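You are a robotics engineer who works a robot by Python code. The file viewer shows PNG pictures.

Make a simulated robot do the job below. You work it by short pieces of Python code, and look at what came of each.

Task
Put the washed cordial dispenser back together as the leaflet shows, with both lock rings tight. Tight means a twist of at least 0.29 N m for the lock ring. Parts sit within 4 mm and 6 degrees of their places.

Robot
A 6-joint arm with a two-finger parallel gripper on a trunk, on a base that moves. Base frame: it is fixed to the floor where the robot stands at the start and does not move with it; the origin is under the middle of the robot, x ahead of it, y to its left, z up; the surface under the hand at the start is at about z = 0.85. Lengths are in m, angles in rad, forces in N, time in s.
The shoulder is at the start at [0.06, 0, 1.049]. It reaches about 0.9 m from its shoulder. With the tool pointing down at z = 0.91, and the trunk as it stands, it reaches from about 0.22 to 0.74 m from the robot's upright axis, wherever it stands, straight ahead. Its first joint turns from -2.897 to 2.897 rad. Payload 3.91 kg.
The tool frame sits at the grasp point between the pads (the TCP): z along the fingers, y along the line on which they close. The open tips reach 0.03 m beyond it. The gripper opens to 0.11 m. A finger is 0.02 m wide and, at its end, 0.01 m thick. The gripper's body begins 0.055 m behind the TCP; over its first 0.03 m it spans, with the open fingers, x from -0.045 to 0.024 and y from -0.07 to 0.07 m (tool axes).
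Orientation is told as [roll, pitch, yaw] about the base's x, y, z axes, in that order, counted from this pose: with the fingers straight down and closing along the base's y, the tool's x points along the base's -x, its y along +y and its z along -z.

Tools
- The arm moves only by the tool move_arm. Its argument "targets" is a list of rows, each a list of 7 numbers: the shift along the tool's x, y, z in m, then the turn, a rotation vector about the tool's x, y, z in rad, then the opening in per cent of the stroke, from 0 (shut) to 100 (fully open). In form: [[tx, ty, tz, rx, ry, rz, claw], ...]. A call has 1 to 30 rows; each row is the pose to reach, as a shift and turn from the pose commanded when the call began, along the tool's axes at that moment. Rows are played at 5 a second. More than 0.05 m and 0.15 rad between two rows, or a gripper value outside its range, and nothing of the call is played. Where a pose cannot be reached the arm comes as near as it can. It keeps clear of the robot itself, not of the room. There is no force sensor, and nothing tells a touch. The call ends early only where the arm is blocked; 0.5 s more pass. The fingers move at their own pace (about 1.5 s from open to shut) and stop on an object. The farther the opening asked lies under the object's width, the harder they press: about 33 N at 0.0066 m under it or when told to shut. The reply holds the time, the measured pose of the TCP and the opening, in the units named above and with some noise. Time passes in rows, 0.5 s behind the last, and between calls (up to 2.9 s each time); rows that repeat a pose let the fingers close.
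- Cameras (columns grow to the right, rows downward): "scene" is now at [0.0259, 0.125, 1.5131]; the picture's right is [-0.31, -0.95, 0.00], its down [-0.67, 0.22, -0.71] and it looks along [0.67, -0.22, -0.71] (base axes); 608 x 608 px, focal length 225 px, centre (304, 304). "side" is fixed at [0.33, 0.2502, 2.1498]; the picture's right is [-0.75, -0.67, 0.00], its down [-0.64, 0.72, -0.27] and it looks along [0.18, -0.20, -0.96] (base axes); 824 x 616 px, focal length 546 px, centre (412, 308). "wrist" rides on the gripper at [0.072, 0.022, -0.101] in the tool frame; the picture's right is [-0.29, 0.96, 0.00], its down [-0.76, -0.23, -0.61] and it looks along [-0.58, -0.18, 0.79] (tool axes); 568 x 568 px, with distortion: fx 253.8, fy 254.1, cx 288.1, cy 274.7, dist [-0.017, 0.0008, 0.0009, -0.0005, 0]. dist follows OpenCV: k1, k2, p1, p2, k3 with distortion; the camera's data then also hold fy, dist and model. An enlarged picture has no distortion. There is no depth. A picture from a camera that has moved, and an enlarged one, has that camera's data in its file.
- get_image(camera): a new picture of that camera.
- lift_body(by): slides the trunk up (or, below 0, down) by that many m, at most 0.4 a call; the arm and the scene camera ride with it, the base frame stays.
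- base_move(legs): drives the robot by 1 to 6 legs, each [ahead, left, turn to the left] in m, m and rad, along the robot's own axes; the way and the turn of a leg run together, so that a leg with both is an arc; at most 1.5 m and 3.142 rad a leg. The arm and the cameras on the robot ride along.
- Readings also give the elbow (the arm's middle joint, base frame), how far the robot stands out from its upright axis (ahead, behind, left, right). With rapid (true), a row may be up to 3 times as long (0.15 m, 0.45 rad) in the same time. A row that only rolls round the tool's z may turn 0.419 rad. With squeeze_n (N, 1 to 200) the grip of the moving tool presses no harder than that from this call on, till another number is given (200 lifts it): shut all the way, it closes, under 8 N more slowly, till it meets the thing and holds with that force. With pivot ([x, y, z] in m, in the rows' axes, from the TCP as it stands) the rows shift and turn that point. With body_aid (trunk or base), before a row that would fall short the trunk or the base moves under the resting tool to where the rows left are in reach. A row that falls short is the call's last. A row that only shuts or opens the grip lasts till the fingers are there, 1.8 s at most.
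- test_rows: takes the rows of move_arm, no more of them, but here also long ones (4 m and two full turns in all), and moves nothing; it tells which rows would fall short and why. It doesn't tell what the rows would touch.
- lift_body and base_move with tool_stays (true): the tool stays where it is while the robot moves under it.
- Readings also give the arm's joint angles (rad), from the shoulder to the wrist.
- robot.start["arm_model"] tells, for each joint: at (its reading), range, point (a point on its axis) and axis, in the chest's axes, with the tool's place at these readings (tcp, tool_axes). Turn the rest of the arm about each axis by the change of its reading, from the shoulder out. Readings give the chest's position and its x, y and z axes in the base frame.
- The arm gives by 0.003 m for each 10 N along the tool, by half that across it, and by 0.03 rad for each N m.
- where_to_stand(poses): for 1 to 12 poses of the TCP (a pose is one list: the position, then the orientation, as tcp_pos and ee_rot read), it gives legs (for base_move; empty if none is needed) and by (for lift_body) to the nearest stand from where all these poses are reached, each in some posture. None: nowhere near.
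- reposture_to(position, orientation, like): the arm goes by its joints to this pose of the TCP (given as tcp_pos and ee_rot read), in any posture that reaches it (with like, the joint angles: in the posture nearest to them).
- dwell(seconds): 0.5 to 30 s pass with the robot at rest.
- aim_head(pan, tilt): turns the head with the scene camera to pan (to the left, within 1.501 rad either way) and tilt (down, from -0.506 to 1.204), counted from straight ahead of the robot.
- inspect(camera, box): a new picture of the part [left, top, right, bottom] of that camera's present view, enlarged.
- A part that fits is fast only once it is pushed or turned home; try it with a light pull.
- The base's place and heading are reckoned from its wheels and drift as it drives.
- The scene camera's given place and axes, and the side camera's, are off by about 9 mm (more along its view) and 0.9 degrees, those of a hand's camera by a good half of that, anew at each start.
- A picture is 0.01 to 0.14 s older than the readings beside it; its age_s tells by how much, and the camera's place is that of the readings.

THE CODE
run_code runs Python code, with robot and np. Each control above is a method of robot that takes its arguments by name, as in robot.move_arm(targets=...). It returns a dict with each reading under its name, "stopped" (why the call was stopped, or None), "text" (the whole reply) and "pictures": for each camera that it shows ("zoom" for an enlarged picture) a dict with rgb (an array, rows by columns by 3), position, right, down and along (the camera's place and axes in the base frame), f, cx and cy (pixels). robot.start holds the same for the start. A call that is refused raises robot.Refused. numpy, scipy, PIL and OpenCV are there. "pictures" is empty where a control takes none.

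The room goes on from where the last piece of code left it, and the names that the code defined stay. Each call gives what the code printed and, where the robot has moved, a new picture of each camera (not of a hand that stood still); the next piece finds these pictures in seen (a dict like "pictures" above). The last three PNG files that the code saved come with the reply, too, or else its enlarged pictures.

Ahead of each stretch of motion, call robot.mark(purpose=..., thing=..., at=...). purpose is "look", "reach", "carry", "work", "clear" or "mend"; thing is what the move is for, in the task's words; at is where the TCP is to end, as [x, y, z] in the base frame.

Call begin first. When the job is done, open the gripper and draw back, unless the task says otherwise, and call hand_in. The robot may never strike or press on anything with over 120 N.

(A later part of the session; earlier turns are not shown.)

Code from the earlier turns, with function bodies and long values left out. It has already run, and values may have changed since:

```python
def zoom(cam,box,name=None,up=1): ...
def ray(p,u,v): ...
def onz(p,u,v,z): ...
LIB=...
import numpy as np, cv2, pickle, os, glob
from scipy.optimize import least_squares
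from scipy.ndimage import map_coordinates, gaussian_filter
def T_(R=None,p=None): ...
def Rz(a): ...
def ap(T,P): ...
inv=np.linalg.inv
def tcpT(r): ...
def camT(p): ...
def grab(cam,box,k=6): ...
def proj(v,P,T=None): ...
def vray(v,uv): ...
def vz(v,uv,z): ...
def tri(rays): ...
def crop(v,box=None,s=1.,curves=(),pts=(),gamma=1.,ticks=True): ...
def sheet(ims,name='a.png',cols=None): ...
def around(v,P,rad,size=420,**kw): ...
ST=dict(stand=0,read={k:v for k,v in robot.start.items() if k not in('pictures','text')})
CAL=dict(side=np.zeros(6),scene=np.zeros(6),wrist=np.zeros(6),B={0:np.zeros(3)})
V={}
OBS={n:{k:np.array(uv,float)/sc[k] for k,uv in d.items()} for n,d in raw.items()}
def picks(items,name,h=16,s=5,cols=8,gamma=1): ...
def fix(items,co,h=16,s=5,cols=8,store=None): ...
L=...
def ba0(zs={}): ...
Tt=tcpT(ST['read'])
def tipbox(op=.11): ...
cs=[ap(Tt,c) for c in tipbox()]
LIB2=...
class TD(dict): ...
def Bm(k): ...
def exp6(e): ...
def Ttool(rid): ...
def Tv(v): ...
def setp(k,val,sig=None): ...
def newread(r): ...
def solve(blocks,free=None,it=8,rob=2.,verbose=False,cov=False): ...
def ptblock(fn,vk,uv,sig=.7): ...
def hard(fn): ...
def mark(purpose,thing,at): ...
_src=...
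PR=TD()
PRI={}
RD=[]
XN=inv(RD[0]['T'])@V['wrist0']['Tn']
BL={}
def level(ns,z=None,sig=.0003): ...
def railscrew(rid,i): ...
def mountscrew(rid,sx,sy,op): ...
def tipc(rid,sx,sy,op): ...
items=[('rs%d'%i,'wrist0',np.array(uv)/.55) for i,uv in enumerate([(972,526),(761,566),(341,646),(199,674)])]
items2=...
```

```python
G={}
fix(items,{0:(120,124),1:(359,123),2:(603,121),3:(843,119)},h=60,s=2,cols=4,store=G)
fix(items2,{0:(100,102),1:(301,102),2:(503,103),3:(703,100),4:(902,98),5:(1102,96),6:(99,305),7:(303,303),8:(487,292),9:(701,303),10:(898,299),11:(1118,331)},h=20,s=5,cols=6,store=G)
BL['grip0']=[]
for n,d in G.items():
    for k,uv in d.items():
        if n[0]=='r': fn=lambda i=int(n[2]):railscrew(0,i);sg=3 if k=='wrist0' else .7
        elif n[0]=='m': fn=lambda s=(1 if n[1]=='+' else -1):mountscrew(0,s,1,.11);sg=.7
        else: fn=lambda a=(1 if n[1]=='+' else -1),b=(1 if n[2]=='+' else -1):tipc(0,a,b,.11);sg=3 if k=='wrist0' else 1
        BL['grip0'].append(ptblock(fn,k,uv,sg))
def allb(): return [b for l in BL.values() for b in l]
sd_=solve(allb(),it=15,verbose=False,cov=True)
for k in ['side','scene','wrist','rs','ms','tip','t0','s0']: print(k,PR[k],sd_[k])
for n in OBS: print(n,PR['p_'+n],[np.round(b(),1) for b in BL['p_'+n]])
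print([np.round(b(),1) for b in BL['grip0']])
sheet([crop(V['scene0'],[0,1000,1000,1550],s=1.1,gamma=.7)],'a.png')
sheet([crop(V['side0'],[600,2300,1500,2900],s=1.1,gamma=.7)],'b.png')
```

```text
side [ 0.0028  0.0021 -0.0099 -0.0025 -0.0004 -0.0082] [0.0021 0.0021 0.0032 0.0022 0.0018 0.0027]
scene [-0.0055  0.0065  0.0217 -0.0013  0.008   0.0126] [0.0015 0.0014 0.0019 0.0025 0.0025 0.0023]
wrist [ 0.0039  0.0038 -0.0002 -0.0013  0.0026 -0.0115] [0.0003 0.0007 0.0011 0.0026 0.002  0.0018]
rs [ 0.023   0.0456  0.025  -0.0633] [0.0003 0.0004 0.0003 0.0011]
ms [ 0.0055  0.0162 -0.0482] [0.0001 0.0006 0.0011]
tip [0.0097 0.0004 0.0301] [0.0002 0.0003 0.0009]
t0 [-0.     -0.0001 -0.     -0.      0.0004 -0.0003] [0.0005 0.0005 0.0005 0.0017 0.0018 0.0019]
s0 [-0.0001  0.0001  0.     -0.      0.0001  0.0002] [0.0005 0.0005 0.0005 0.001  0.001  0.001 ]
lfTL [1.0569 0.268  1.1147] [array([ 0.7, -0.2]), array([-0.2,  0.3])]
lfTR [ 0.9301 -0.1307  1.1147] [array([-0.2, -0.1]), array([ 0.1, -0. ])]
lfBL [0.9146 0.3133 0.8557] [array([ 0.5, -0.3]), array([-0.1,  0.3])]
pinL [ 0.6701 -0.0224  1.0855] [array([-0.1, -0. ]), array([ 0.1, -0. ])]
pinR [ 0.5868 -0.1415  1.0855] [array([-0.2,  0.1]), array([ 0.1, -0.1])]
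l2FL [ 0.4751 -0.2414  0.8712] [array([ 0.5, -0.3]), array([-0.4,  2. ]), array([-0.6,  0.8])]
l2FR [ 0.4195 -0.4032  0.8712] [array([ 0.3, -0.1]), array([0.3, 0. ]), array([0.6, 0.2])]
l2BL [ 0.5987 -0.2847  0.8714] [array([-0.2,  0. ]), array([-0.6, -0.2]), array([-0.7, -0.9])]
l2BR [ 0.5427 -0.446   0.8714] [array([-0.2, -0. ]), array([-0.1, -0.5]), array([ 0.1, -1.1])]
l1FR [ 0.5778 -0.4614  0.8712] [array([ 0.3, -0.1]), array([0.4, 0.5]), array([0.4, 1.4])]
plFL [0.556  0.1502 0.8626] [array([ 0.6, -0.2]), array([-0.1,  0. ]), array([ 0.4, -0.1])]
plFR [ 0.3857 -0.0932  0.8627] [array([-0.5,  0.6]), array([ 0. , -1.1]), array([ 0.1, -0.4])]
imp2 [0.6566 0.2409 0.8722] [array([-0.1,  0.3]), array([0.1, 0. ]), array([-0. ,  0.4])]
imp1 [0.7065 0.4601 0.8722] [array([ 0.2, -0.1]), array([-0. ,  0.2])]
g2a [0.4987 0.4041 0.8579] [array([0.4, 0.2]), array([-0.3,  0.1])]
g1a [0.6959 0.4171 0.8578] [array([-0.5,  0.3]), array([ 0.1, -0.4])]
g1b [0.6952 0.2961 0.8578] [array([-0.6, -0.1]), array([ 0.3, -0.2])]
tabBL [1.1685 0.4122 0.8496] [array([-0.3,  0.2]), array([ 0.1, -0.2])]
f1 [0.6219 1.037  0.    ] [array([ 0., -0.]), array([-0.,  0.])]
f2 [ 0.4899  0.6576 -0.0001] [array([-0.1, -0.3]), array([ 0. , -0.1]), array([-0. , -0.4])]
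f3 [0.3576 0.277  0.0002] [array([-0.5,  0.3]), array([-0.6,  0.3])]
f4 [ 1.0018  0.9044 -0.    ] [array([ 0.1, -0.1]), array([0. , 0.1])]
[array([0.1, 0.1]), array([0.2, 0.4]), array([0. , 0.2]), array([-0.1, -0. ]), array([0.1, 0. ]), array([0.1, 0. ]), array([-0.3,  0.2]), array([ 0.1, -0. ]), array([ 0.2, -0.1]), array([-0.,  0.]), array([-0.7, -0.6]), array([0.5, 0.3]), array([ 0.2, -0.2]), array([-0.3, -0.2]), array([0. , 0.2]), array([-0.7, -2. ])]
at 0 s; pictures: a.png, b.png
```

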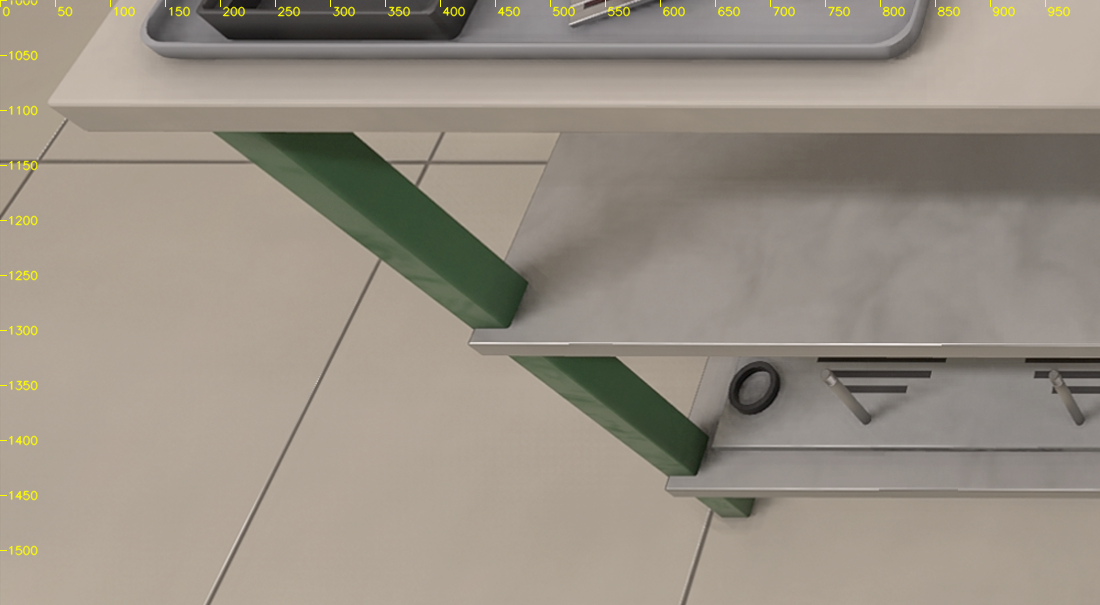

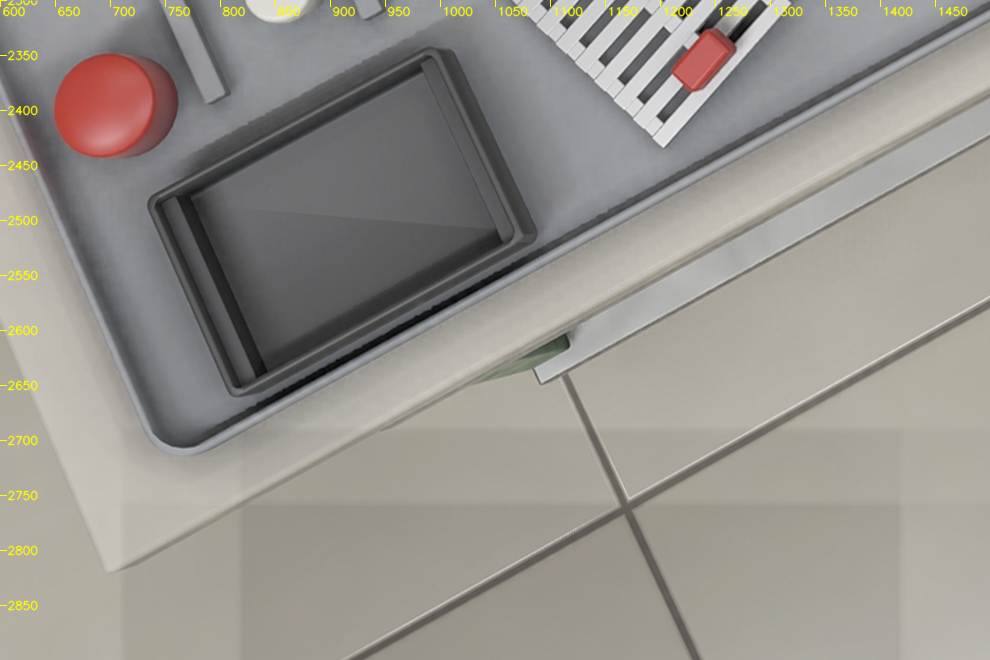

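```python
print('shelf',tri([vray(V['scene0'],(605,1445)),vray(V['side0'],(1092,2649))]))
print('tab',tri([vray(V['scene0'],(43,1095)),vray(V['side0'],(697,2818))]))
a=vz(V['scene0'],(43,1095),.85);b=vz(V['scene0'],(1900,1101),.85);print(a,b)
ang=np.arctan2(*(a-b)[[1,0]])-np.pi/2;print(ang)
ang=np.arctan2(.6576-.277,.4899-.3576)-np.pi/2;print('floor',ang)
Wt=np.array([np.cos(ang),np.sin(ang),0]);Ut=np.array([-np.sin(ang),np.cos(ang),0])
print('table w',a@Wt,'u',a@Ut,'shelf',tri([vray(V['scene0'],(605,1445)),vray(V['side0'],(1092,2649))])[0]@Wt)
print('leg',vz(V['scene0'],(655,1469),0)@Wt)
for z in (.7,.75,.8,.85):
    print(z,[vz(V['side0'],np.array(uv)/.33,z)[:2] for uv in [(755,862),(790,780),(850,716),(905,684)]])
V['scene0b']=grab('scene',[250,400,480,608],k=3)
sheet([crop(V['scene0b'],s=1,gamma=.7)],'a.png')
LIB3=r'''
def circ(c,r,a0=0,a1=360,n=48):
    a=np.radians(np.linspace(a0,a1,n,endpoint=abs(a1-a0)<360))
    return np.c_[c[0]+r*np.cos(a),c[1]+r*np.sin(a),np.full(n,c[2])]
def seg(p,q,n=12,a=.1,b=.9):
    t=np.linspace(a,b,n)[:,None];return np.asarray(p)*(1-t)+np.asarray(q)*t
def azim(v,P):
    d=Tv(v)[:3,3]-P;return np.degrees(np.arctan2(d[1],d[0]))
def sil(v,c,r,z0,z1,sg,n=8,T=np.eye(4)):
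    d=ap(inv(T),Tv(v)[:3,3])[:2]-c[:2];a=np.arctan2(d[1],d[0])+sg*np.arccos(min(1,r/np.hypot(*d)))
    x,y=c[0]+r*np.cos(a),c[1]+r*np.sin(a);return ap(T,seg([x,y,z0],[x,y,z1],n))
def sm(v):
    if 'sm' not in v: v['sm']=cv2.GaussianBlur(v['rgb'],(0,0),.9)
    return v['sm']
def assoc(vk,fn,rng,pol=0,thr=1.5,near=1.):
    v=V[vk];uv=proj(v,fn());t=np.gradient(uv,axis=0);t/=np.linalg.norm(t,axis=1)[:,None]+1e-12;nn=np.c_[-t[:,1],t[:,0]]
    s=np.arange(-rng-1,rng+1.01,.5);im=sm(v);pr=0
    for o in(-2,-1,0,1,2):
        Q=uv[:,None]+s[None,:,None]*nn[:,None]+o*t[:,None]-.5
        pr=pr+np.stack([map_coordinates(im[...,c],[Q[...,1],Q[...,0]],order=1,mode='nearest',output=np.float32) for c in range(3)],-1)/5
    g=(pr[:,2:]-pr[:,:-2]);s=s[1:-1]
    m=np.linalg.norm(g,axis=-1)/np.sqrt(3)
    if pol: m=m*(np.sign(g.sum(-1))==pol)
    pk=np.zeros_like(m);pk[:,1:-1]=m[:,1:-1]*((m[:,1:-1]>=m[:,2:])&(m[:,1:-1]>=m[:,:-2]))
    i=np.argmax(pk*np.exp(-.5*(near*s/rng)**2),1);i=np.clip(i,1,len(s)-2);k=np.arange(len(i))
    a,b,c=m[k,i-1],m[k,i],m[k,i+1];d=s[i]+.5*np.clip(.5*(a-c)/(a-2*b+c-1e-9),-1,1)
    H,W=im.shape[:2];ok=(pk[k,i]>thr)&(uv[:,0]>3)&(uv[:,1]>3)&(uv[:,0]<W-3)&(uv[:,1]<H-3)
    return uv+d[:,None]*nn,nn,ok
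def eblock(vk,fn,rng,sig=.5,**kw):
    q,nn,ok=assoc(vk,fn,rng,**kw);w=sig*np.sqrt(max(1,ok.sum()/3))
    def b(): return np.sum((proj(V[vk],fn())-q)*nn,1)[ok]/w
    b.sc=sig/w;b.w=w;b.q=q[ok];b.vk=vk;b.fn=fn;b.n=len(ok);b.tag=('e',vk);return b
def efit(name,specs,free,rngs=(8,4,2.5),extra=(),quiet=False):
    for rng in rngs:
        bl=[eblock(s[0],s[1],rng*(s[2].get('rs',1) if len(s)>2 else 1),**{k:x for k,x in (s[2] if len(s)>2 else {}).items() if k!='rs'}) for s in specs]+list(extra)
        sd=solve(bl,free,it=5,rob=1.5,cov=True)
    if name: BL[name]=bl
    if not quiet:
        print(name,{k:(np.round(PR[k],4).tolist()) for k in sd},'sd',{k:np.round(x*1000,1).tolist() for k,x in sd.items()})
        print('   ',' '.join('%s%d/%d:%.1f'%(b.vk[:2],len(b.q),b.n,np.median(np.abs(b()))*b.w if len(b.q) else -1) for b in bl if hasattr(b,'q')))
    return bl
def view(bl,vk,size=420,gamma=.7,pad=20,found=False):
    cs=[b.fn() for b in bl if getattr(b,'vk',None)==vk];uv=proj(V[vk],np.vstack(cs))
    lo,hi=uv.min(0)-pad,uv.max(0)+pad;c=(lo+hi)/2;h=(hi-lo).max()/2
    return crop(V[vk],[c[0]-h,c[1]-h,c[0]+h,c[1]+h],s=size/2/h,curves=cs,gamma=gamma,pts=np.vstack([b.q for b in bl if getattr(b,'vk',None)==vk]) if found else ())
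def fr(p,z=0): return T_(Rz(p[2]),[p[0],p[1],z])
'''
exec(LIB3);open('lib3.py','w').write(LIB3)
```

```text
shelf (array([0.5581, 0.6195, 0.1295]), array([0.0002, 0.0002]))
tab (array([0.5418, 0.6316, 0.8473]), array([0.0006, 0.0006]))
[0.5394 0.63   0.85  ] [ 0.2335 -0.2462  0.85  ]
-0.3359855277396053
floor -0.33454320082588973
table w 0.3026941265020168 u 0.7721674978153981 shelf 0.3237310764667896
leg 0.3346769255355779
0.7 [array([0.1278, 0.1644]), array([0.1597, 0.0551]), array([ 0.1533, -0.0624]), array([ 0.1252, -0.1452])]
0.75 [array([0.1345, 0.1674]), array([0.1654, 0.0619]), array([ 0.1592, -0.0517]), array([ 0.1321, -0.1316])]
0.8 [array([0.1413, 0.1704]), array([0.171 , 0.0686]), array([ 0.1651, -0.0409]), array([ 0.1389, -0.118 ])]
0.85 [array([0.148 , 0.1734]), array([0.1767, 0.0754]), array([ 0.171 , -0.0301]), array([ 0.1457, -0.1044])]
at 0 s; pictures: a.png
```

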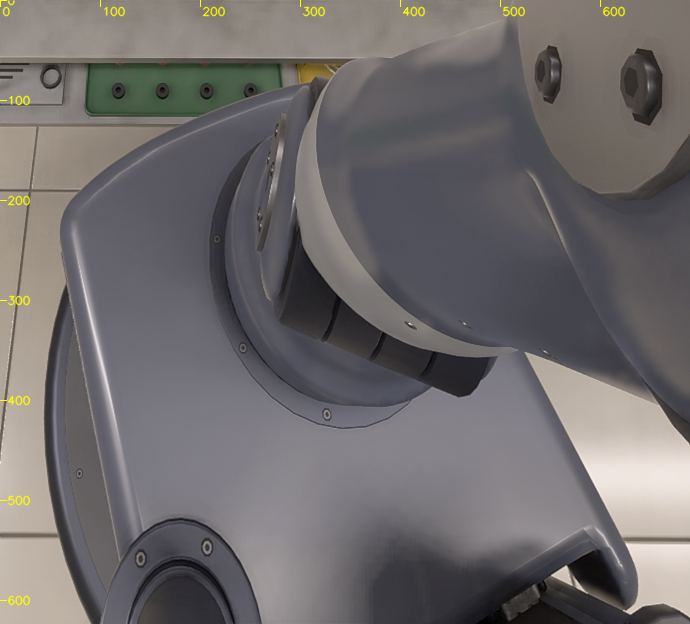

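```python
rough=dict(ring1=((160,599),(284,304)),ring2=((460,715),(417,509)),blue1=((183,651),(254,332)),blue2=((357,499),(488,293)),red1=((229,791),(164,458)),red2=((375,560),(462,344)),yel1=((204,602),(301,303)),yel2=((390,657),(394,409)),wh1=((282,755),(231,448)),wh2=((441,644),(452,427)))
R_={}
for n,(a,b) in rough.items():
    R_[n],e=tri([vray(V['side0'],np.array(a)/.33),vray(V['scene0'],np.array(b)/.55)]);print(n,R_[n],e)
R_['imp1']=PR['p_imp1'].copy();R_['imp2']=PR['p_imp2'].copy()
ns=['ring2','blue2','red2','yel2','wh2','imp2']
def rings(P,rs): return [circ(P,r,n=24) for r in rs]
sheet([around(V[k],R_[n]-[0,0,.01],.04,size=400,gamma=.7,curves=rings(R_[n],[.01,.02])) for k in('side0','scene0') for n in ns[:3]],'a.png',3)
sheet([around(V[k],R_[n]-[0,0,.015],.03,size=400,gamma=.7,curves=rings(R_[n],[.01])) for k in('side0','scene0') for n in ns[3:]],'b.png',3)
```

```text
ring1 [0.8806 0.4272 0.8647] [0.0002 0.0002]
ring2 [0.5143 0.2824 0.8633] [0.0003 0.0003]
blue1 [0.8033 0.4455 0.8912] [0.0016 0.0016]
blue2 [0.785  0.1787 0.8906] [0.0008 0.0008]
red1 [0.6488 0.5204 0.8785] [0.0011 0.0011]
red2 [0.7179 0.218  0.8785] [0. 0.]
yel1 [0.8227 0.3893 0.9044] [0.0003 0.0003]
yel2 [0.6146 0.2885 0.905 ] [0.0004 0.0004]
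wh1 [0.6303 0.4509 0.8891] [0.0003 0.0003]
wh2 [0.5848 0.2372 0.8892] [0.0001 0.0001]
at 0 s; pictures: a.png, b.png
```

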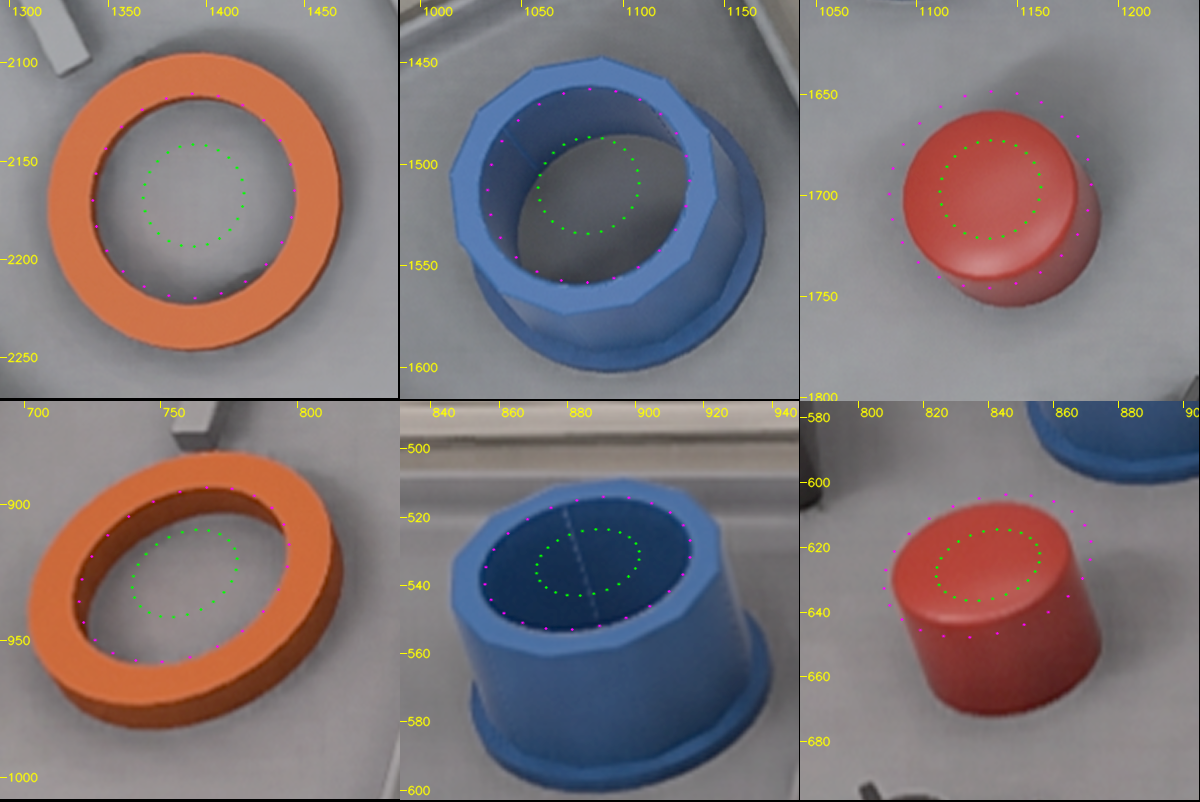

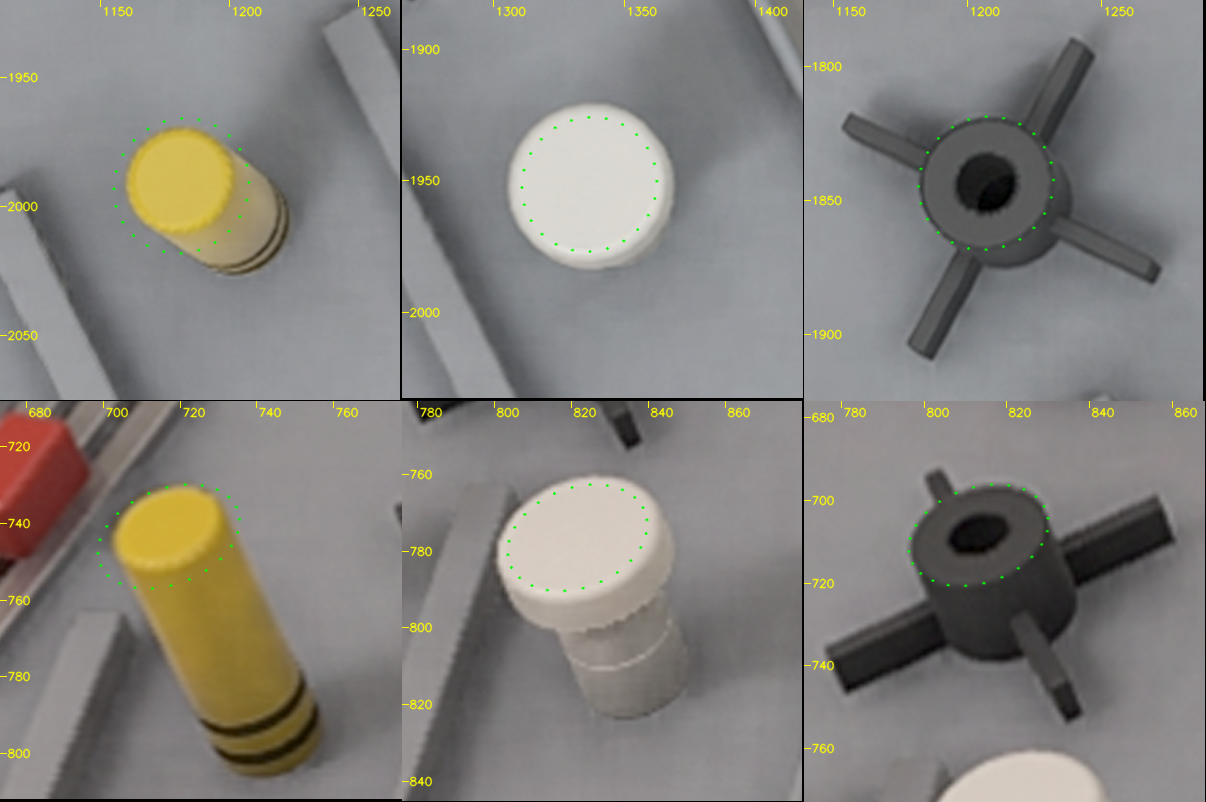

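```python
LIB4=r'''
def arc(vk,Tf,rz,mode='full',half=70,n=32):
    # Tf(): pose of the part; rz(): radius,height ; mode near/far/full or (a0,a1) counted from the camera's azimuth
    d=ap(inv(Tf()),Tv(V[vk])[:3,3]);az=np.degrees(np.arctan2(d[1],d[0]))
    a0,a1={'full':(0,360),'near':(-half,half),'far':(180-half,180+half)}.get(mode,mode) if isinstance(mode,str) else mode
    if mode!='full': n=max(6,int(n*abs(a1-a0)/300))
    def f():
        r,z=rz();return ap(Tf(),circ([0,0,z],r,az+a0,az+a1,n))
    return (vk,f)
def sils(vk,Tf,rzz,n=8,sides=(1,-1)):
    def mk(sg):
        def f():
            r,z0,z1=rzz();return sil(V[vk],np.zeros(2),r,z0,z1,sg,n,Tf())
        return (vk,f)
    return [mk(s) for s in sides]
def poly12(vk,Tf,idx=range(12),z=None):
    out=[]
    for i in idx:
        def f(i=i):
            s=PR['s_blue'];R=s[1]/np.cos(np.pi/12);a=np.radians([30*i-15,30*i+15]);h=s[2] if z is None else z
            return ap(Tf(),seg([R*np.cos(a[0]),R*np.sin(a[0]),h],[R*np.cos(a[1]),R*np.sin(a[1]),h],4,.25,.75))
        out.append((vk,f))
    return out
def model(kind,vk,Tf):
    S=lambda:PR['s_'+kind]
    if kind=='ring': return [arc(vk,Tf,lambda:(S()[0],S()[2]),'far',85),arc(vk,Tf,lambda:(S()[1],S()[2]),'near',85),arc(vk,Tf,lambda:(S()[0],0),'near',80),arc(vk,Tf,lambda:(S()[1],0),'far',55)]
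    if kind=='blue': return [arc(vk,Tf,lambda:(S()[0],S()[2])),arc(vk,Tf,lambda:(S()[3],0),'near',80)]
    if kind in('red','yel'): return [arc(vk,Tf,lambda:(S()[0],S()[1]),'far',80),arc(vk,Tf,lambda:(S()[0],0),'near',75)]+sils(vk,Tf,lambda:(S()[0],0,S()[1]))
    if kind=='wh': return [arc(vk,Tf,lambda:(S()[0],S()[1]),'far',85),arc(vk,Tf,lambda:(S()[0],S()[2]),'near',80)]+([arc(vk,Tf,lambda:(S()[3],0),'near',75)]+sils(vk,Tf,lambda:(S()[3],0,.015)) if V[vk]['cam']!='side' else [])
    if kind=='imp': return [arc(vk,Tf,lambda:(S()[0],S()[2]),'far',85),arc(vk,Tf,lambda:(S()[1],S()[2]),n=16)]
def onT(n,z='zt'): return lambda:fr(PR[n],PR[z][0])
'''
exec(LIB4);open('lib4.py','w').write(LIB4)
setp('zt',[.855],.002)
setp('s_ring',[.029,.0205,.008],.002);setp('s_blue',[.0205,.0255,.035,.029],.002);setp('s_red',[.0173,.0235],.002);setp('s_yel',[.008,.05],.002);setp('s_wh',[.012,.034,.027,.008],.002);setp('s_imp',[.0095,.0045,.017],.002)
for n in R_:
    setp(n,[R_[n][0],R_[n][1],0],[.01,.01,1])
for n in R_:
    kind=n[:-1]
    efit(n,model(kind,'side0',onT(n))+model(kind,'scene0',onT(n)),[n],rngs=(6,4),quiet=True)
rn=list(R_)
for rep in range(2):
    solve([b for n in rn for b in BL[n]],rn+['zt']+['s_'+k for k in('ring','blue','red','yel','wh','imp')])
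    for n in rn: efit(n,model(n[:-1],'side0',onT(n))+model(n[:-1],'scene0',onT(n)),[n],rngs=(2.5,),quiet=rep==0)
for k in ['zt']+['s_'+k for k in('ring','blue','red','yel','wh','imp')]: print(k,PR[k])
sheet([view(BL[n],k,size=210,pad=8) for j in '12' for k in('side0','scene0') for n in [x+j for x in('ring','blue','red','yel','wh','imp')]],'a.png',6)
```

```text
ring1 {'ring1': [0.8811, 0.4281, -0.1095]} sd {'ring1': [0.1, 0.1, 73.7]}
    si18/18:0.1 si18/18:0.1 si17/17:0.1 si11/11:0.0 sc18/18:0.1 sc15/18:0.1 sc11/17:0.1 sc11/11:0.2
ring2 {'ring2': [0.5138, 0.2831, 0.0754]} sd {'ring2': [0.1, 0.1, 64.0]}
    si18/18:0.1 si18/18:0.1 si17/17:0.9 si11/11:0.0 sc18/18:0.1 sc18/18:0.1 sc17/17:0.1 sc11/11:0.1
blue1 {'blue1': [0.8077, 0.4457, -0.0576]} sd {'blue1': [0.1, 0.1, 104.6]}
    si32/32:0.1 si17/17:0.1 sc32/32:0.4 sc17/17:0.1
blue2 {'blue2': [0.7863, 0.1793, -0.1177]} sd {'blue2': [0.1, 0.1, 94.5]}
    si32/32:0.1 si17/17:0.1 sc32/32:0.3 sc17/17:0.0
red1 {'red1': [0.6477, 0.5205, -0.2284]} sd {'red1': [0.1, 0.1, 88.6]}
    si17/17:0.3 si16/16:0.3 si8/8:0.4 si7/8:0.2 sc17/17:0.3 sc16/16:0.2 sc8/8:0.1 sc8/8:0.2
red2 {'red2': [0.7164, 0.219, -0.1282]} sd {'red2': [0.1, 0.1, 116.9]}
    si17/17:0.3 si16/16:0.3 si8/8:0.3 si8/8:0.4 sc17/17:0.1 sc16/16:0.1 sc8/8:0.1 sc8/8:0.1
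yel1 {'yel1': [0.823, 0.3894, -0.7465]} sd {'yel1': [0.1, 0.1, 29.9]}
    si17/17:0.4 si16/16:0.7 si8/8:0.2 si8/8:0.2 sc17/17:0.2 sc15/16:0.2 sc8/8:0.1 sc8/8:0.5
yel2 {'yel2': [0.6153, 0.2882, -0.0233]} sd {'yel2': [0.1, 0.1, 35.0]}
    si17/17:0.2 si16/16:0.4 si8/8:0.4 si8/8:0.2 sc17/17:0.1 sc15/16:0.7 sc8/8:0.4 sc8/8:0.4
wh1 {'wh1': [0.6307, 0.4518, -0.246]} sd {'wh1': [0.1, 0.1, 159.4]}
    si18/18:0.2 si17/17:0.3 sc18/18:0.1 sc17/17:0.1 sc14/16:0.1 sc8/8:0.4 sc8/8:0.2
wh2 {'wh2': [0.5852, 0.2372, -0.2259]} sd {'wh2': [0.1, 0.1, 158.6]}
    si18/18:0.1 si17/17:0.1 sc18/18:0.1 sc17/17:0.1 sc14/16:0.2 sc8/8:0.1 sc8/8:0.1
imp1 {'imp1': [0.7066, 0.4602, 0.4298]} sd {'imp1': [0.1, 0.1, 94.4]}
    si18/18:0.3 si16/16:0.2 sc18/18:0.1 sc16/16:0.4
imp2 {'imp2': [0.6566, 0.2409, -0.2526]} sd {'imp2': [0.1, 0.1, 221.9]}
    si18/18:0.2 si16/16:0.2 sc18/18:0.1 sc16/16:0.5
zt [0.8544]
s_ring [0.0288 0.0204 0.0095]
s_blue [0.0206 0.0255 0.0348 0.0297]
s_red [0.0171 0.0265]
s_yel [0.0078 0.0518]
s_wh [0.0117 0.034  0.0268 0.008 ]
s_imp [0.01   0.0045 0.0177]
at 0 s; pictures: a.png
```

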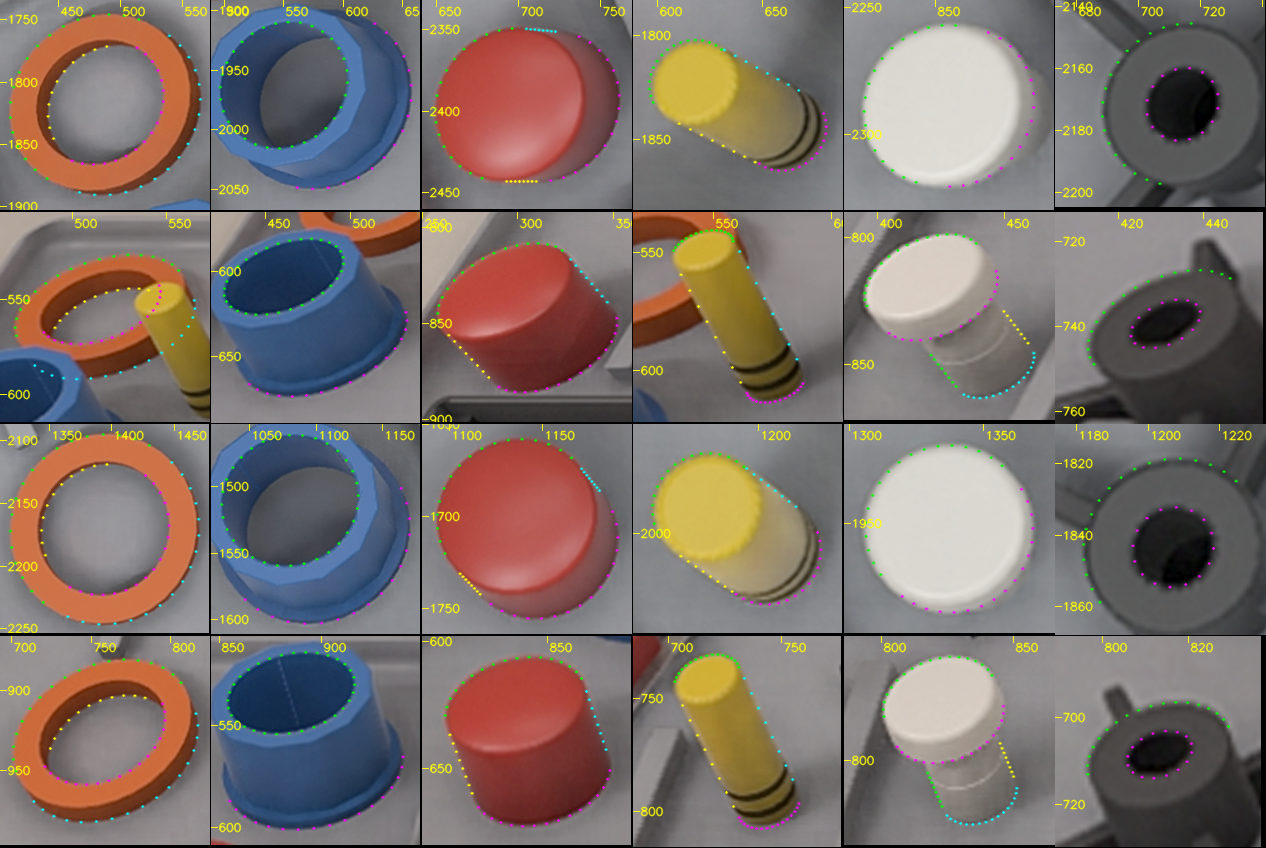

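```python
for n in rn:
    PR[n][2]=0;PRI[n]=(PR[n].copy(),np.array([.02,.02,1e-6]))
    efit(n,model(n[:-1],'side0',onT(n))+model(n[:-1],'scene0',onT(n)),[n],rngs=(2.5,),quiet=True)
pm=(PR['p_pinL']+PR['p_pinR'])/2;dd=PR['p_pinL']-PR['p_pinR']
setp('D',[pm[0],pm[1],np.arctan2(dd[1],dd[0])-np.pi/2],[.02,.02,.1]);print(PR['D'],np.linalg.norm(dd))
TDf=lambda:fr(PR['D'])
sheet([crop(V['side0'],[1380,1050,1930,1900],s=1.3,gamma=.7)],'a.png')
sheet([crop(V['scene0'],[970,290,1370,880],s=1.9,gamma=.6)],'b.png')
```

```text
[ 0.6285 -0.0819 -0.6102] 0.14535825868329302
at 0 s; pictures: a.png, b.png
```

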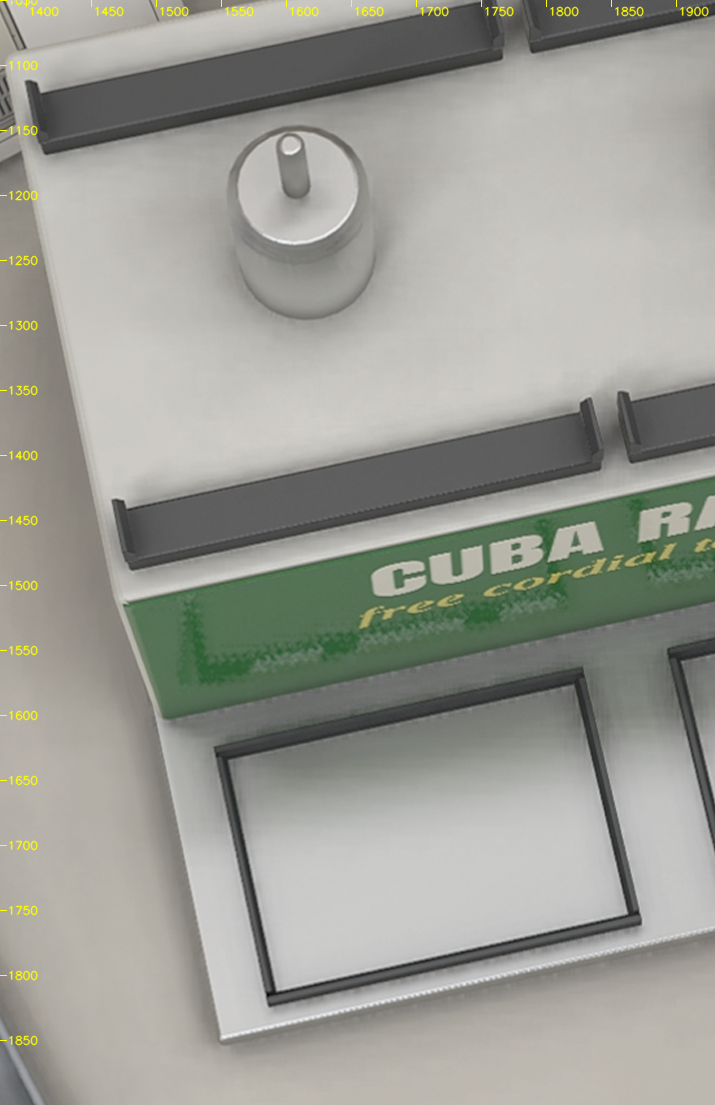

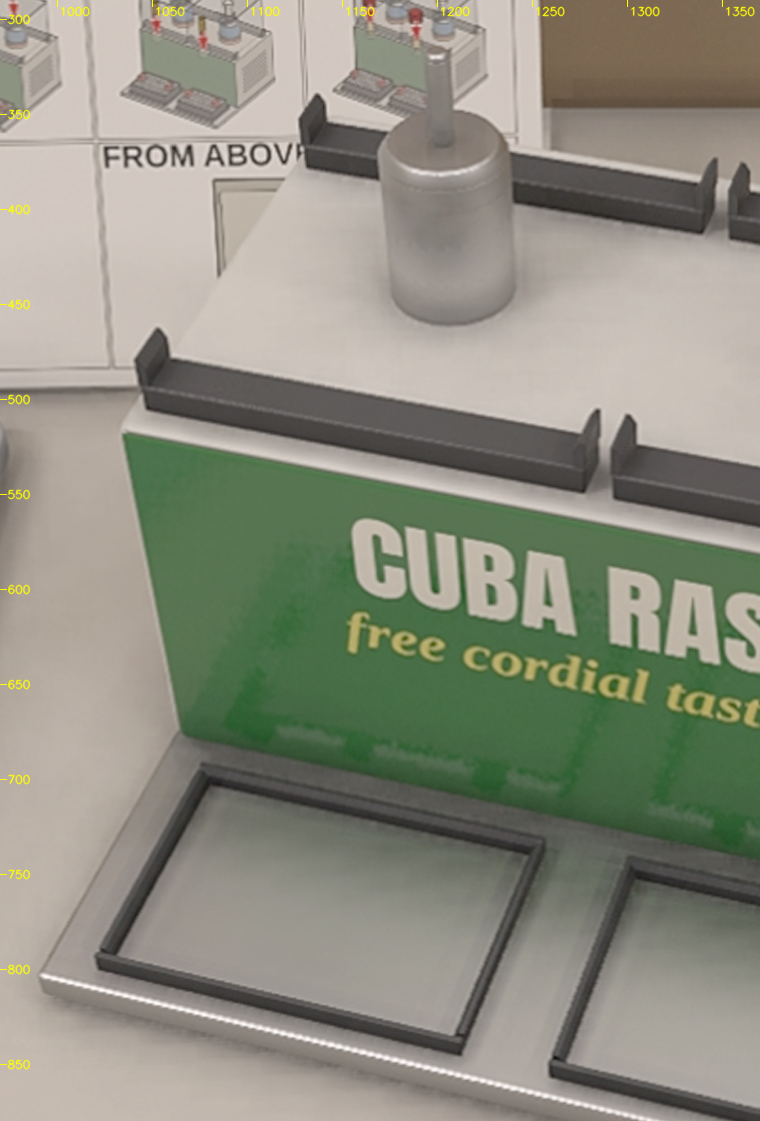

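```python
def t2(a,b,T=None,A=('side0',1380,1050,1.3),B=('scene0',970,290,1.9)):
    P,e=tri([vray(V[A[0]],(A[1]+a[0]/A[3],A[2]+a[1]/A[3])),vray(V[B[0]],(B[1]+b[0]/B[3],B[2]+b[1]/B[3]))])
    return (P if T is None else ap(inv(T),P)),round(e[0]*1000,1)
for n,a,b in [('green TL',(123,603),(124,433)),('green BL',(163,719),(183,735)),('railF botL',(130,570),(146,409)),('railF botR',(601,468),(586,492)),('railF tabL back top',(112,499),(158,328)),('railF tabR back top',(590,398),(600,409)),('railB botL',(44,155),(306,168)),('railB botR',(502,58),(704,233)),('frame out FL bot',(268,1006),(96,969)),('frame out FR bot',(641,925),(462,1055)),('frame out BL top',(215,747),(202,764)),('frame out BR top',(583,667),(546,839)),('frame in BL bot',(228,759),(211,785)),('frame in BR bot',(575,683),(533,854)),('post top',(297,190),(444,143)),('post base',(306,250),(453,285))]:
    print(n,*t2(a,b,TDf()))
for n,(a,b) in dict(t1a=((281,513),(427,284)),t1b=((321,551),(431,313)),t1c=((262,613),(336,339)),t1d=((217,570),(334,298)),t2a=((329,773),(251,490)),t2b=((353,829),(216,557)),t2c=((266,876),(101,556)),t2d=((243,819),(144,490))).items():
    print(n,*t2(a,b,None,('side0',0,0,.33),('scene0',0,0,.55)))
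sheet([crop(V['scene0'],[160,860,500,1060],s=2,gamma=.5),crop(V['scene0'],[490,800,690,1040],s=1.66,gamma=.6),crop(V['scene0'],[580,490,820,660],s=2.3,gamma=.5),crop(V['scene0'],[500,650,750,800],s=2.6,gamma=.6)],'a.png',2)
```

```text
green TL [-0.0894  0.1454  0.9971] 0.1
green BL [-0.0893  0.1457  0.8647] 0.2
railF botL [-0.0814  0.1414  1.0007] 0.1
railF botR [-0.0813  0.0044  1.0009] 0.1
railF tabL back top [-0.0657  0.1416  1.0193] 0.1
railF tabR back top [-0.0663  0.0043  1.0199] 0.1
railB botL [0.0479 0.1413 1.0004] 0.1
railB botR [0.048  0.0045 1.001 ] 0.2
frame out FL bot [-0.1861  0.1325  0.8638] 0.2
frame out FR bot [-0.1864  0.0141  0.8641] 0.3
frame out BL top [-0.1033  0.1318  0.8697] 0.2
frame out BR top [-0.1033  0.0138  0.8695] 0.0
frame in BL bot [-0.1062  0.1286  0.8632] 0.1
frame in BR bot [-0.1066  0.0172  0.8649] 0.1
post top [-0.0003  0.0727  1.0544] 0.4
post base [0.0022 0.0733 0.9998] 0.4
t1a [0.847  0.2526 0.8754] 1.6
t1b [0.7718 0.2506 0.8886] 3.8
t1c [0.7695 0.3552 0.8836] 0.9
t1d [0.8472 0.3574 0.8842] 2.6
t2a [0.5774 0.4307 0.8798] 0.5
t2b [0.5134 0.4563 0.8746] 0.6
t2c [0.5499 0.5577 0.8734] 0.2
t2d [0.6139 0.532  0.8773] 0.0
at 0 s; pictures: a.png
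```

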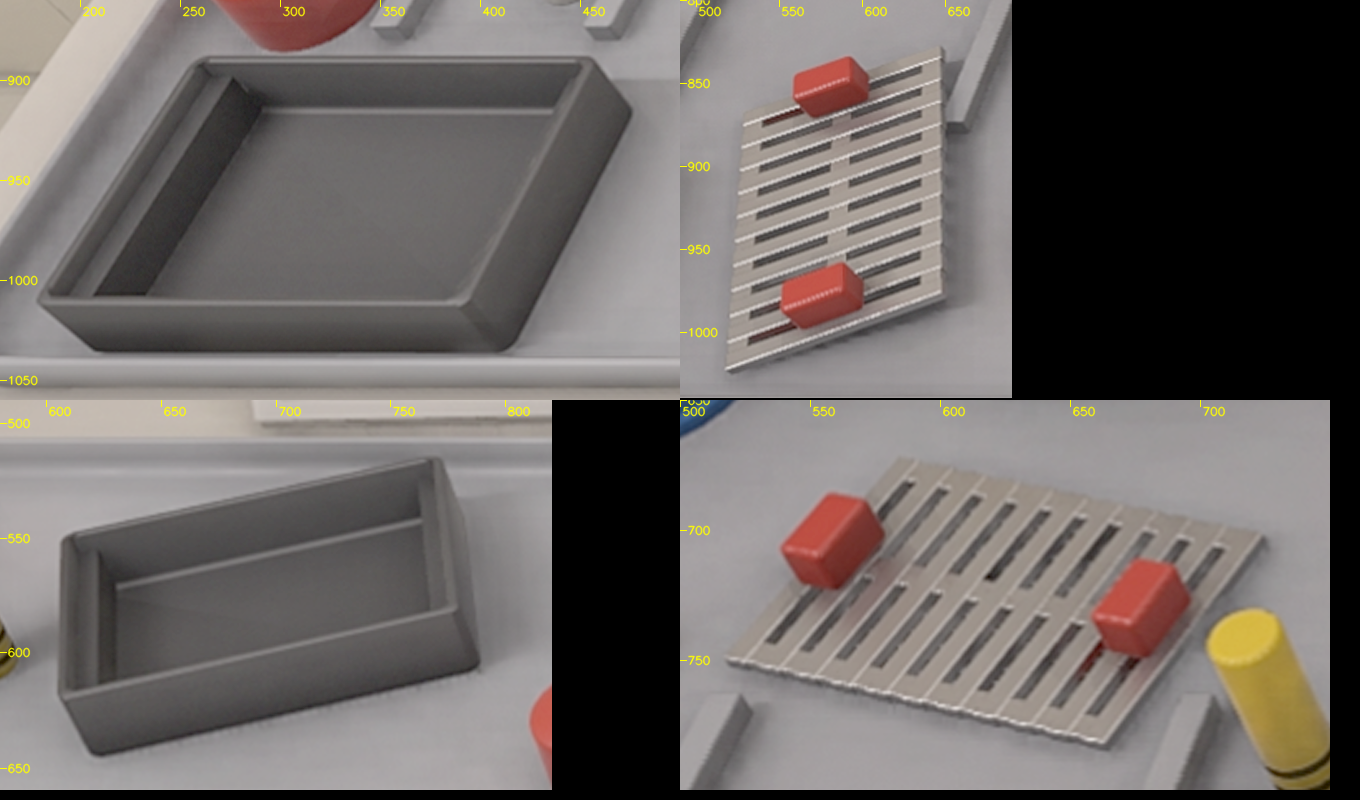

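```python
LIB5=r'''
def boxe(vk,Tf,lohi,which='sil',n=10,vert=False,ab=(.12,.88),only=None):
    # silhouette edges of a box lo..hi in the frame Tf; only: set of (axis,sign,level) names such as '+xT','-yB'
    c=ap(inv(Tf()),Tv(V[vk])[:3,3]);lo,hi=lohi();out=[]
    vis=lambda a,s:(c[a]>hi[a]) if s>0 else (c[a]<lo[a])
    for a in(0,1):
        for s in(1,-1):
            for zs in(1,-1):
                nm=('+' if s>0 else '-')+'xy'[a]+('T' if zs>0 else 'B')
                if (nm in only) if only is not None else (vis(a,s)!=vis(2,zs)):
                    def f(a=a,s=s,zs=zs):
                        lo,hi=lohi();p=np.array(lo,float);q=np.array(hi,float)
                        p[a]=q[a]=hi[a] if s>0 else lo[a];p[2]=q[2]=hi[2] if zs>0 else lo[2]
                        return ap(Tf(),seg(p,q,n,*ab))
                    out.append((vk,f))
    return out
def cbox(k): return lambda:([-PR[k][0]/2,-PR[k][1]/2,0],[PR[k][0]/2,PR[k][1]/2,PR[k][2]])
def line(vk,Tf,pq,n=10,ab=(.1,.9)):
    return (vk,lambda:ap(Tf(),seg(*pq(),n,*ab)))
def TDf(): return fr(PR['D'])
def postT(s): return lambda:TDf()@T_(p=[0,s*PR['dy'][0],0])
def m_post(vk,s,parts='bspt'):
    Tf=postT(s);S=lambda:PR['s_post'];o=[]
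    if 'b' in parts:o+=[arc(vk,Tf,lambda:(S()[0],PR['zh'][0]),'near',70)]
    if 's' in parts:o+=sils(vk,Tf,lambda:(S()[0],1.005,1.048))
    if 'p' in parts:o+=sils(vk,Tf,lambda:(S()[3],1.058,1.082))
    if 't' in parts:o+=[arc(vk,Tf,lambda:(S()[1],S()[2]),'far',85)]
    return o
def m_frame(vk,s,inner=True):
    Tf=lambda:postT(s)()@T_(p=[PR['s_fr'][0],0,PR['zp'][0]]);S=lambda:PR['s_fr']
    o=boxe(vk,Tf,lambda:([-S()[1]/2,-S()[2]/2,0],[S()[1]/2,S()[2]/2,S()[3]]))
    if inner:
        c=ap(inv(Tf()),Tv(V[vk])[:3,3]);w=S()[4]
        nm=[('+' if sg>0 else '-')+'xy'[a]+('B' if sg*c[a]<S()[1+a]/2-w else 'T') for a in(0,1) for sg in(1,-1)]
        o+=boxe(vk,Tf,lambda:([-S()[1]/2+S()[4],-S()[2]/2+S()[4],0],[S()[1]/2-S()[4],S()[2]/2-S()[4],S()[3]*PR['k_fr'][0]]),only=nm)
    return o
def m_rail(vk,s,i):
    S=lambda:PR['s_rail']
    return boxe(vk,postT(s),lambda:([S()[i],-S()[3],PR['zh'][0]],[S()[i]+S()[2],S()[3],S()[4]]),only=['-xB','+xT'] if ap(inv(TDf()),Tv(V[vk])[:3,3])[0]<S()[i] else ['-xT','+xB'])
def m_green(vk,parts='TLRB'):
    S=lambda:PR['s_gr'];o=[]
    d={'T':lambda:([S()[0],-S()[1],S()[2]],[S()[0],S()[1],S()[2]]),'L':lambda:([S()[0],S()[1],.87],[S()[0],S()[1],.995]),'R':lambda:([S()[0],-S()[1],.87],[S()[0],-S()[1],.995]),'B':lambda:([S()[0],-S()[1],S()[3]],[S()[0],S()[1],S()[3]])}
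    return [line(vk,TDf,d[k],14) for k in parts]
'''
exec(LIB5);open('lib5.py','w').write(LIB5)
setp('dy',[.0727],.002);setp('zh',[1.0006],.002);setp('zp',[.864],.002);setp('s_post',[.0193,.0165,1.0545,.004],.002)
setp('s_fr',[-.1447,.083,.1182,.0057,.003],.002);setp('k_fr',[.9],.2);setp('s_rail',[-.0813,.048,.0155,.0685,1.009],.002);setp('s_gr',[-.0894,.1455,.9971,.8647],.002)
sp=[]
for k in('side0','scene0'):
    for s in(1,-1): sp+=m_post(k,s)+m_frame(k,s)+m_rail(k,s,0)+m_rail(k,s,1)
    sp+=m_green(k,'TLR')
bl=efit('disp0',sp,['D','dy','zh','zp','s_post','s_fr','k_fr','s_rail','s_gr'],rngs=(3,2.5,2))
sheet([view(bl,k,size=640) for k in('side0','scene0')],'a.png')
setp('s_tray',[.075,.110,.026],.003);setp('s_grate',[.067,.102,.003],.003);setp('s_lid',[.171,.131,.003],.003);setp('zl',[.868],.003)
setp('tray1',[.808,.304,0.0],[.02,.02,.3]);setp('tray2',[.5637,.494,-.34],[.02,.02,.3])
P=lambda n:PR['p_'+n]
c=(P('g1a')+P('g1b'))/2;print(c,np.linalg.norm(P('g1a')-P('g1b')))
for n,pts in dict(grate1=[(264,642),(346,623),(355,675),(273,697)],grate2=[(374,702),(434,761),(397,802),(338,743)]).items():
    Q=np.array([vz(V['side0'],np.array(uv)/.33,.858) for uv in pts]);e=Q[0]-Q[1]+Q[3]-Q[2];setp(n,[*Q.mean(0)[:2],np.arctan2(e[1],e[0])-np.pi/2],[.02,.02,.3])
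for n,pts in dict(lid1=[(657,237),(767,183),(817,259),(708,313)],lid2=[(719,343),(831,284),(884,364),(771,424)]).items():
    Q=np.array([vz(V['side0'],np.array(uv)/.33,.871) for uv in pts]);e=Q[1]-Q[0]+Q[2]-Q[3];setp(n,[*Q.mean(0)[:2],np.arctan2(e[1],e[0])],[.02,.02,.3])
for rep,rg in enumerate([(10,6),(4,),(2.5,)]):
    for n in['tray1','tray2','grate1','grate2','lid1','lid2']:
        Tf=onT(n,'zl' if n[0]=='l' else 'zt')
        efit(n,sum([boxe(k,Tf,cbox('s_'+n[:-1])) for k in('side0','scene0')+(('wrist0',) if n=='lid2' else ())],[]),[n],rngs=rg,quiet=rep<2)
    ns=['tray1','tray2','grate1','grate2','lid1','lid2'];solve([b for n in ns for b in BL[n]],ns+['s_tray','s_grate','s_lid','zl'])
print(PR['s_tray'],PR['s_grate'],PR['s_lid'],PR['zl'])
sheet([view(BL[n],k,size=310,pad=8) for k in('side0','scene0') for n in ns[:4]],'b.png',4)
```

```text
disp0 {'D': [0.6288, -0.0819, -0.6113], 'dy': [0.0727], 'k_fr': [0.6933], 's_fr': [-0.1452, 0.0834, 0.1181, 0.0071, 0.0034], 's_gr': [-0.0903, 0.1454, 0.9986, 0.8647], 's_post': [0.0198, 0.0162, 1.0554, 0.0039], 's_rail': [-0.0822, 0.0473, 0.0156, 0.0685, 1.0094], 'zh': [1.0003], 'zp': [0.8635]} sd {'D': [0.1, 0.1, 0.2], 'dy': [0.0], 'k_fr': [36.2], 's_fr': [0.1, 0.1, 0.1, 0.3, 0.1], 's_gr': [0.2, 0.1, 0.3, 2.0], 's_post': [0.0, 0.1, 0.3, 0.0], 's_rail': [0.1, 0.1, 0.1, 2.0, 0.2], 'zh': [0.1], 'zp': [0.2]}
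    si14/14:0.0 si7/8:0.4 si7/8:0.2 si8/8:0.1 si8/8:0.1 si18/18:0.3 si10/10:0.2 si10/10:0.0 si10/10:0.1 si10/10:0.2 si10/10:0.1 si10/10:0.0 si10/10:0.1 si10/10:0.0 si10/10:0.1 si10/10:0.0 si10/10:0.1 si10/10:0.1 si14/14:0.1 si7/8:0.2 si4/8:0.2 si8/8:0.1 si8/8:0.1 si18/18:0.2 si10/10:0.1 si10/10:0.1 si10/10:0.0 si10/10:0.1 si10/10:0.2 si10/10:0.2 si10/10:0.1 si10/10:0.0 si10/10:0.1 si10/10:0.2 si10/10:0.0 si10/10:0.1 si14/14:0.0 si14/14:0.0 si14/14:0.1 sc14/14:0.3 sc8/8:0.3 sc8/8:0.2 sc8/8:0.1 sc7/8:0.3 sc16/18:0.4 sc10/10:0.0 sc10/10:0.1 sc10/10:0.2 sc10/10:0.1 sc10/10:0.1 sc10/10:0.0 sc10/10:0.1 sc10/10:0.1 sc10/10:0.0 sc10/10:0.2 sc6/10:0.1 sc8/10:0.1 sc14/14:0.1 sc8/8:0.2 sc8/8:0.2 sc8/8:0.1 sc8/8:0.3 sc16/18:0.3 sc10/10:0.1 sc10/10:0.2 sc10/10:0.1 sc10/10:0.2 sc10/10:0.0 sc10/10:0.1 sc10/10:0.1 sc10/10:0.1 sc10/10:0.0 sc10/10:0.3 sc8/10:0.0 sc9/10:0.2 sc14/14:0.1 sc14/14:0.1 sc14/14:0.1
[0.6955 0.3566 0.8578] 0.12104507025817983
tray1 {'tray1': [0.8092, 0.307, 0.0127]} sd {'tray1': [0.1, 0.1, 2.7]}
    si10/10:0.2 si10/10:0.3 si10/10:0.6 si10/10:0.9 sc10/10:0.1 sc10/10:0.4 sc10/10:0.1 sc10/10:0.4
tray2 {'tray2': [0.5615, 0.4939, -0.335]} sd {'tray2': [0.1, 0.1, 2.5]}
    si10/10:0.5 si10/10:0.7 si10/10:0.1 si10/10:0.0 sc10/10:1.2 sc10/10:0.9 sc10/10:0.2 sc10/10:1.1
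grate1 {'grate1': [0.6961, 0.3567, -0.5856]} sd {'grate1': [0.1, 0.1, 3.2]}
    si10/10:0.3 si10/10:1.1 si10/10:0.5 si10/10:0.1 sc10/10:0.5 sc10/10:1.2 sc10/10:0.2 sc10/10:2.3
grate2 {'grate2': [0.5501, 0.3718, -1.5661]} sd {'grate2': [0.1, 0.1, 2.8]}
    si10/10:0.6 si10/10:0.3 si10/10:1.2 si10/10:0.7 sc2/10:1.5 sc10/10:0.3 sc10/10:1.3 sc9/10:1.2
lid1 {'lid1': [0.6674, -0.402, -1.9059]} sd {'lid1': [0.1, 0.1, 1.7]}
    si10/10:0.1 si10/10:0.1 si10/10:0.1 si10/10:0.1 sc9/10:0.1 sc10/10:0.2 sc9/10:0.3 sc7/10:0.7
lid2 {'lid2': [0.5091, -0.3439, -1.9065]} sd {'lid2': [0.1, 0.1, 1.3]}
    si10/10:0.1 si10/10:0.2 si10/10:0.1 si10/10:0.3 sc10/10:0.1 sc10/10:0.2 sc8/10:0.2 sc10/10:0.2 wr6/10:0.5 wr10/10:0.2 wr10/10:0.3 wr10/10:0.2
[0.0737 0.1091 0.0251] [0.065  0.1005 0.0039] [0.1708 0.131  0.0021] [0.8694]
at 0 s; pictures: a.png, b.png
```

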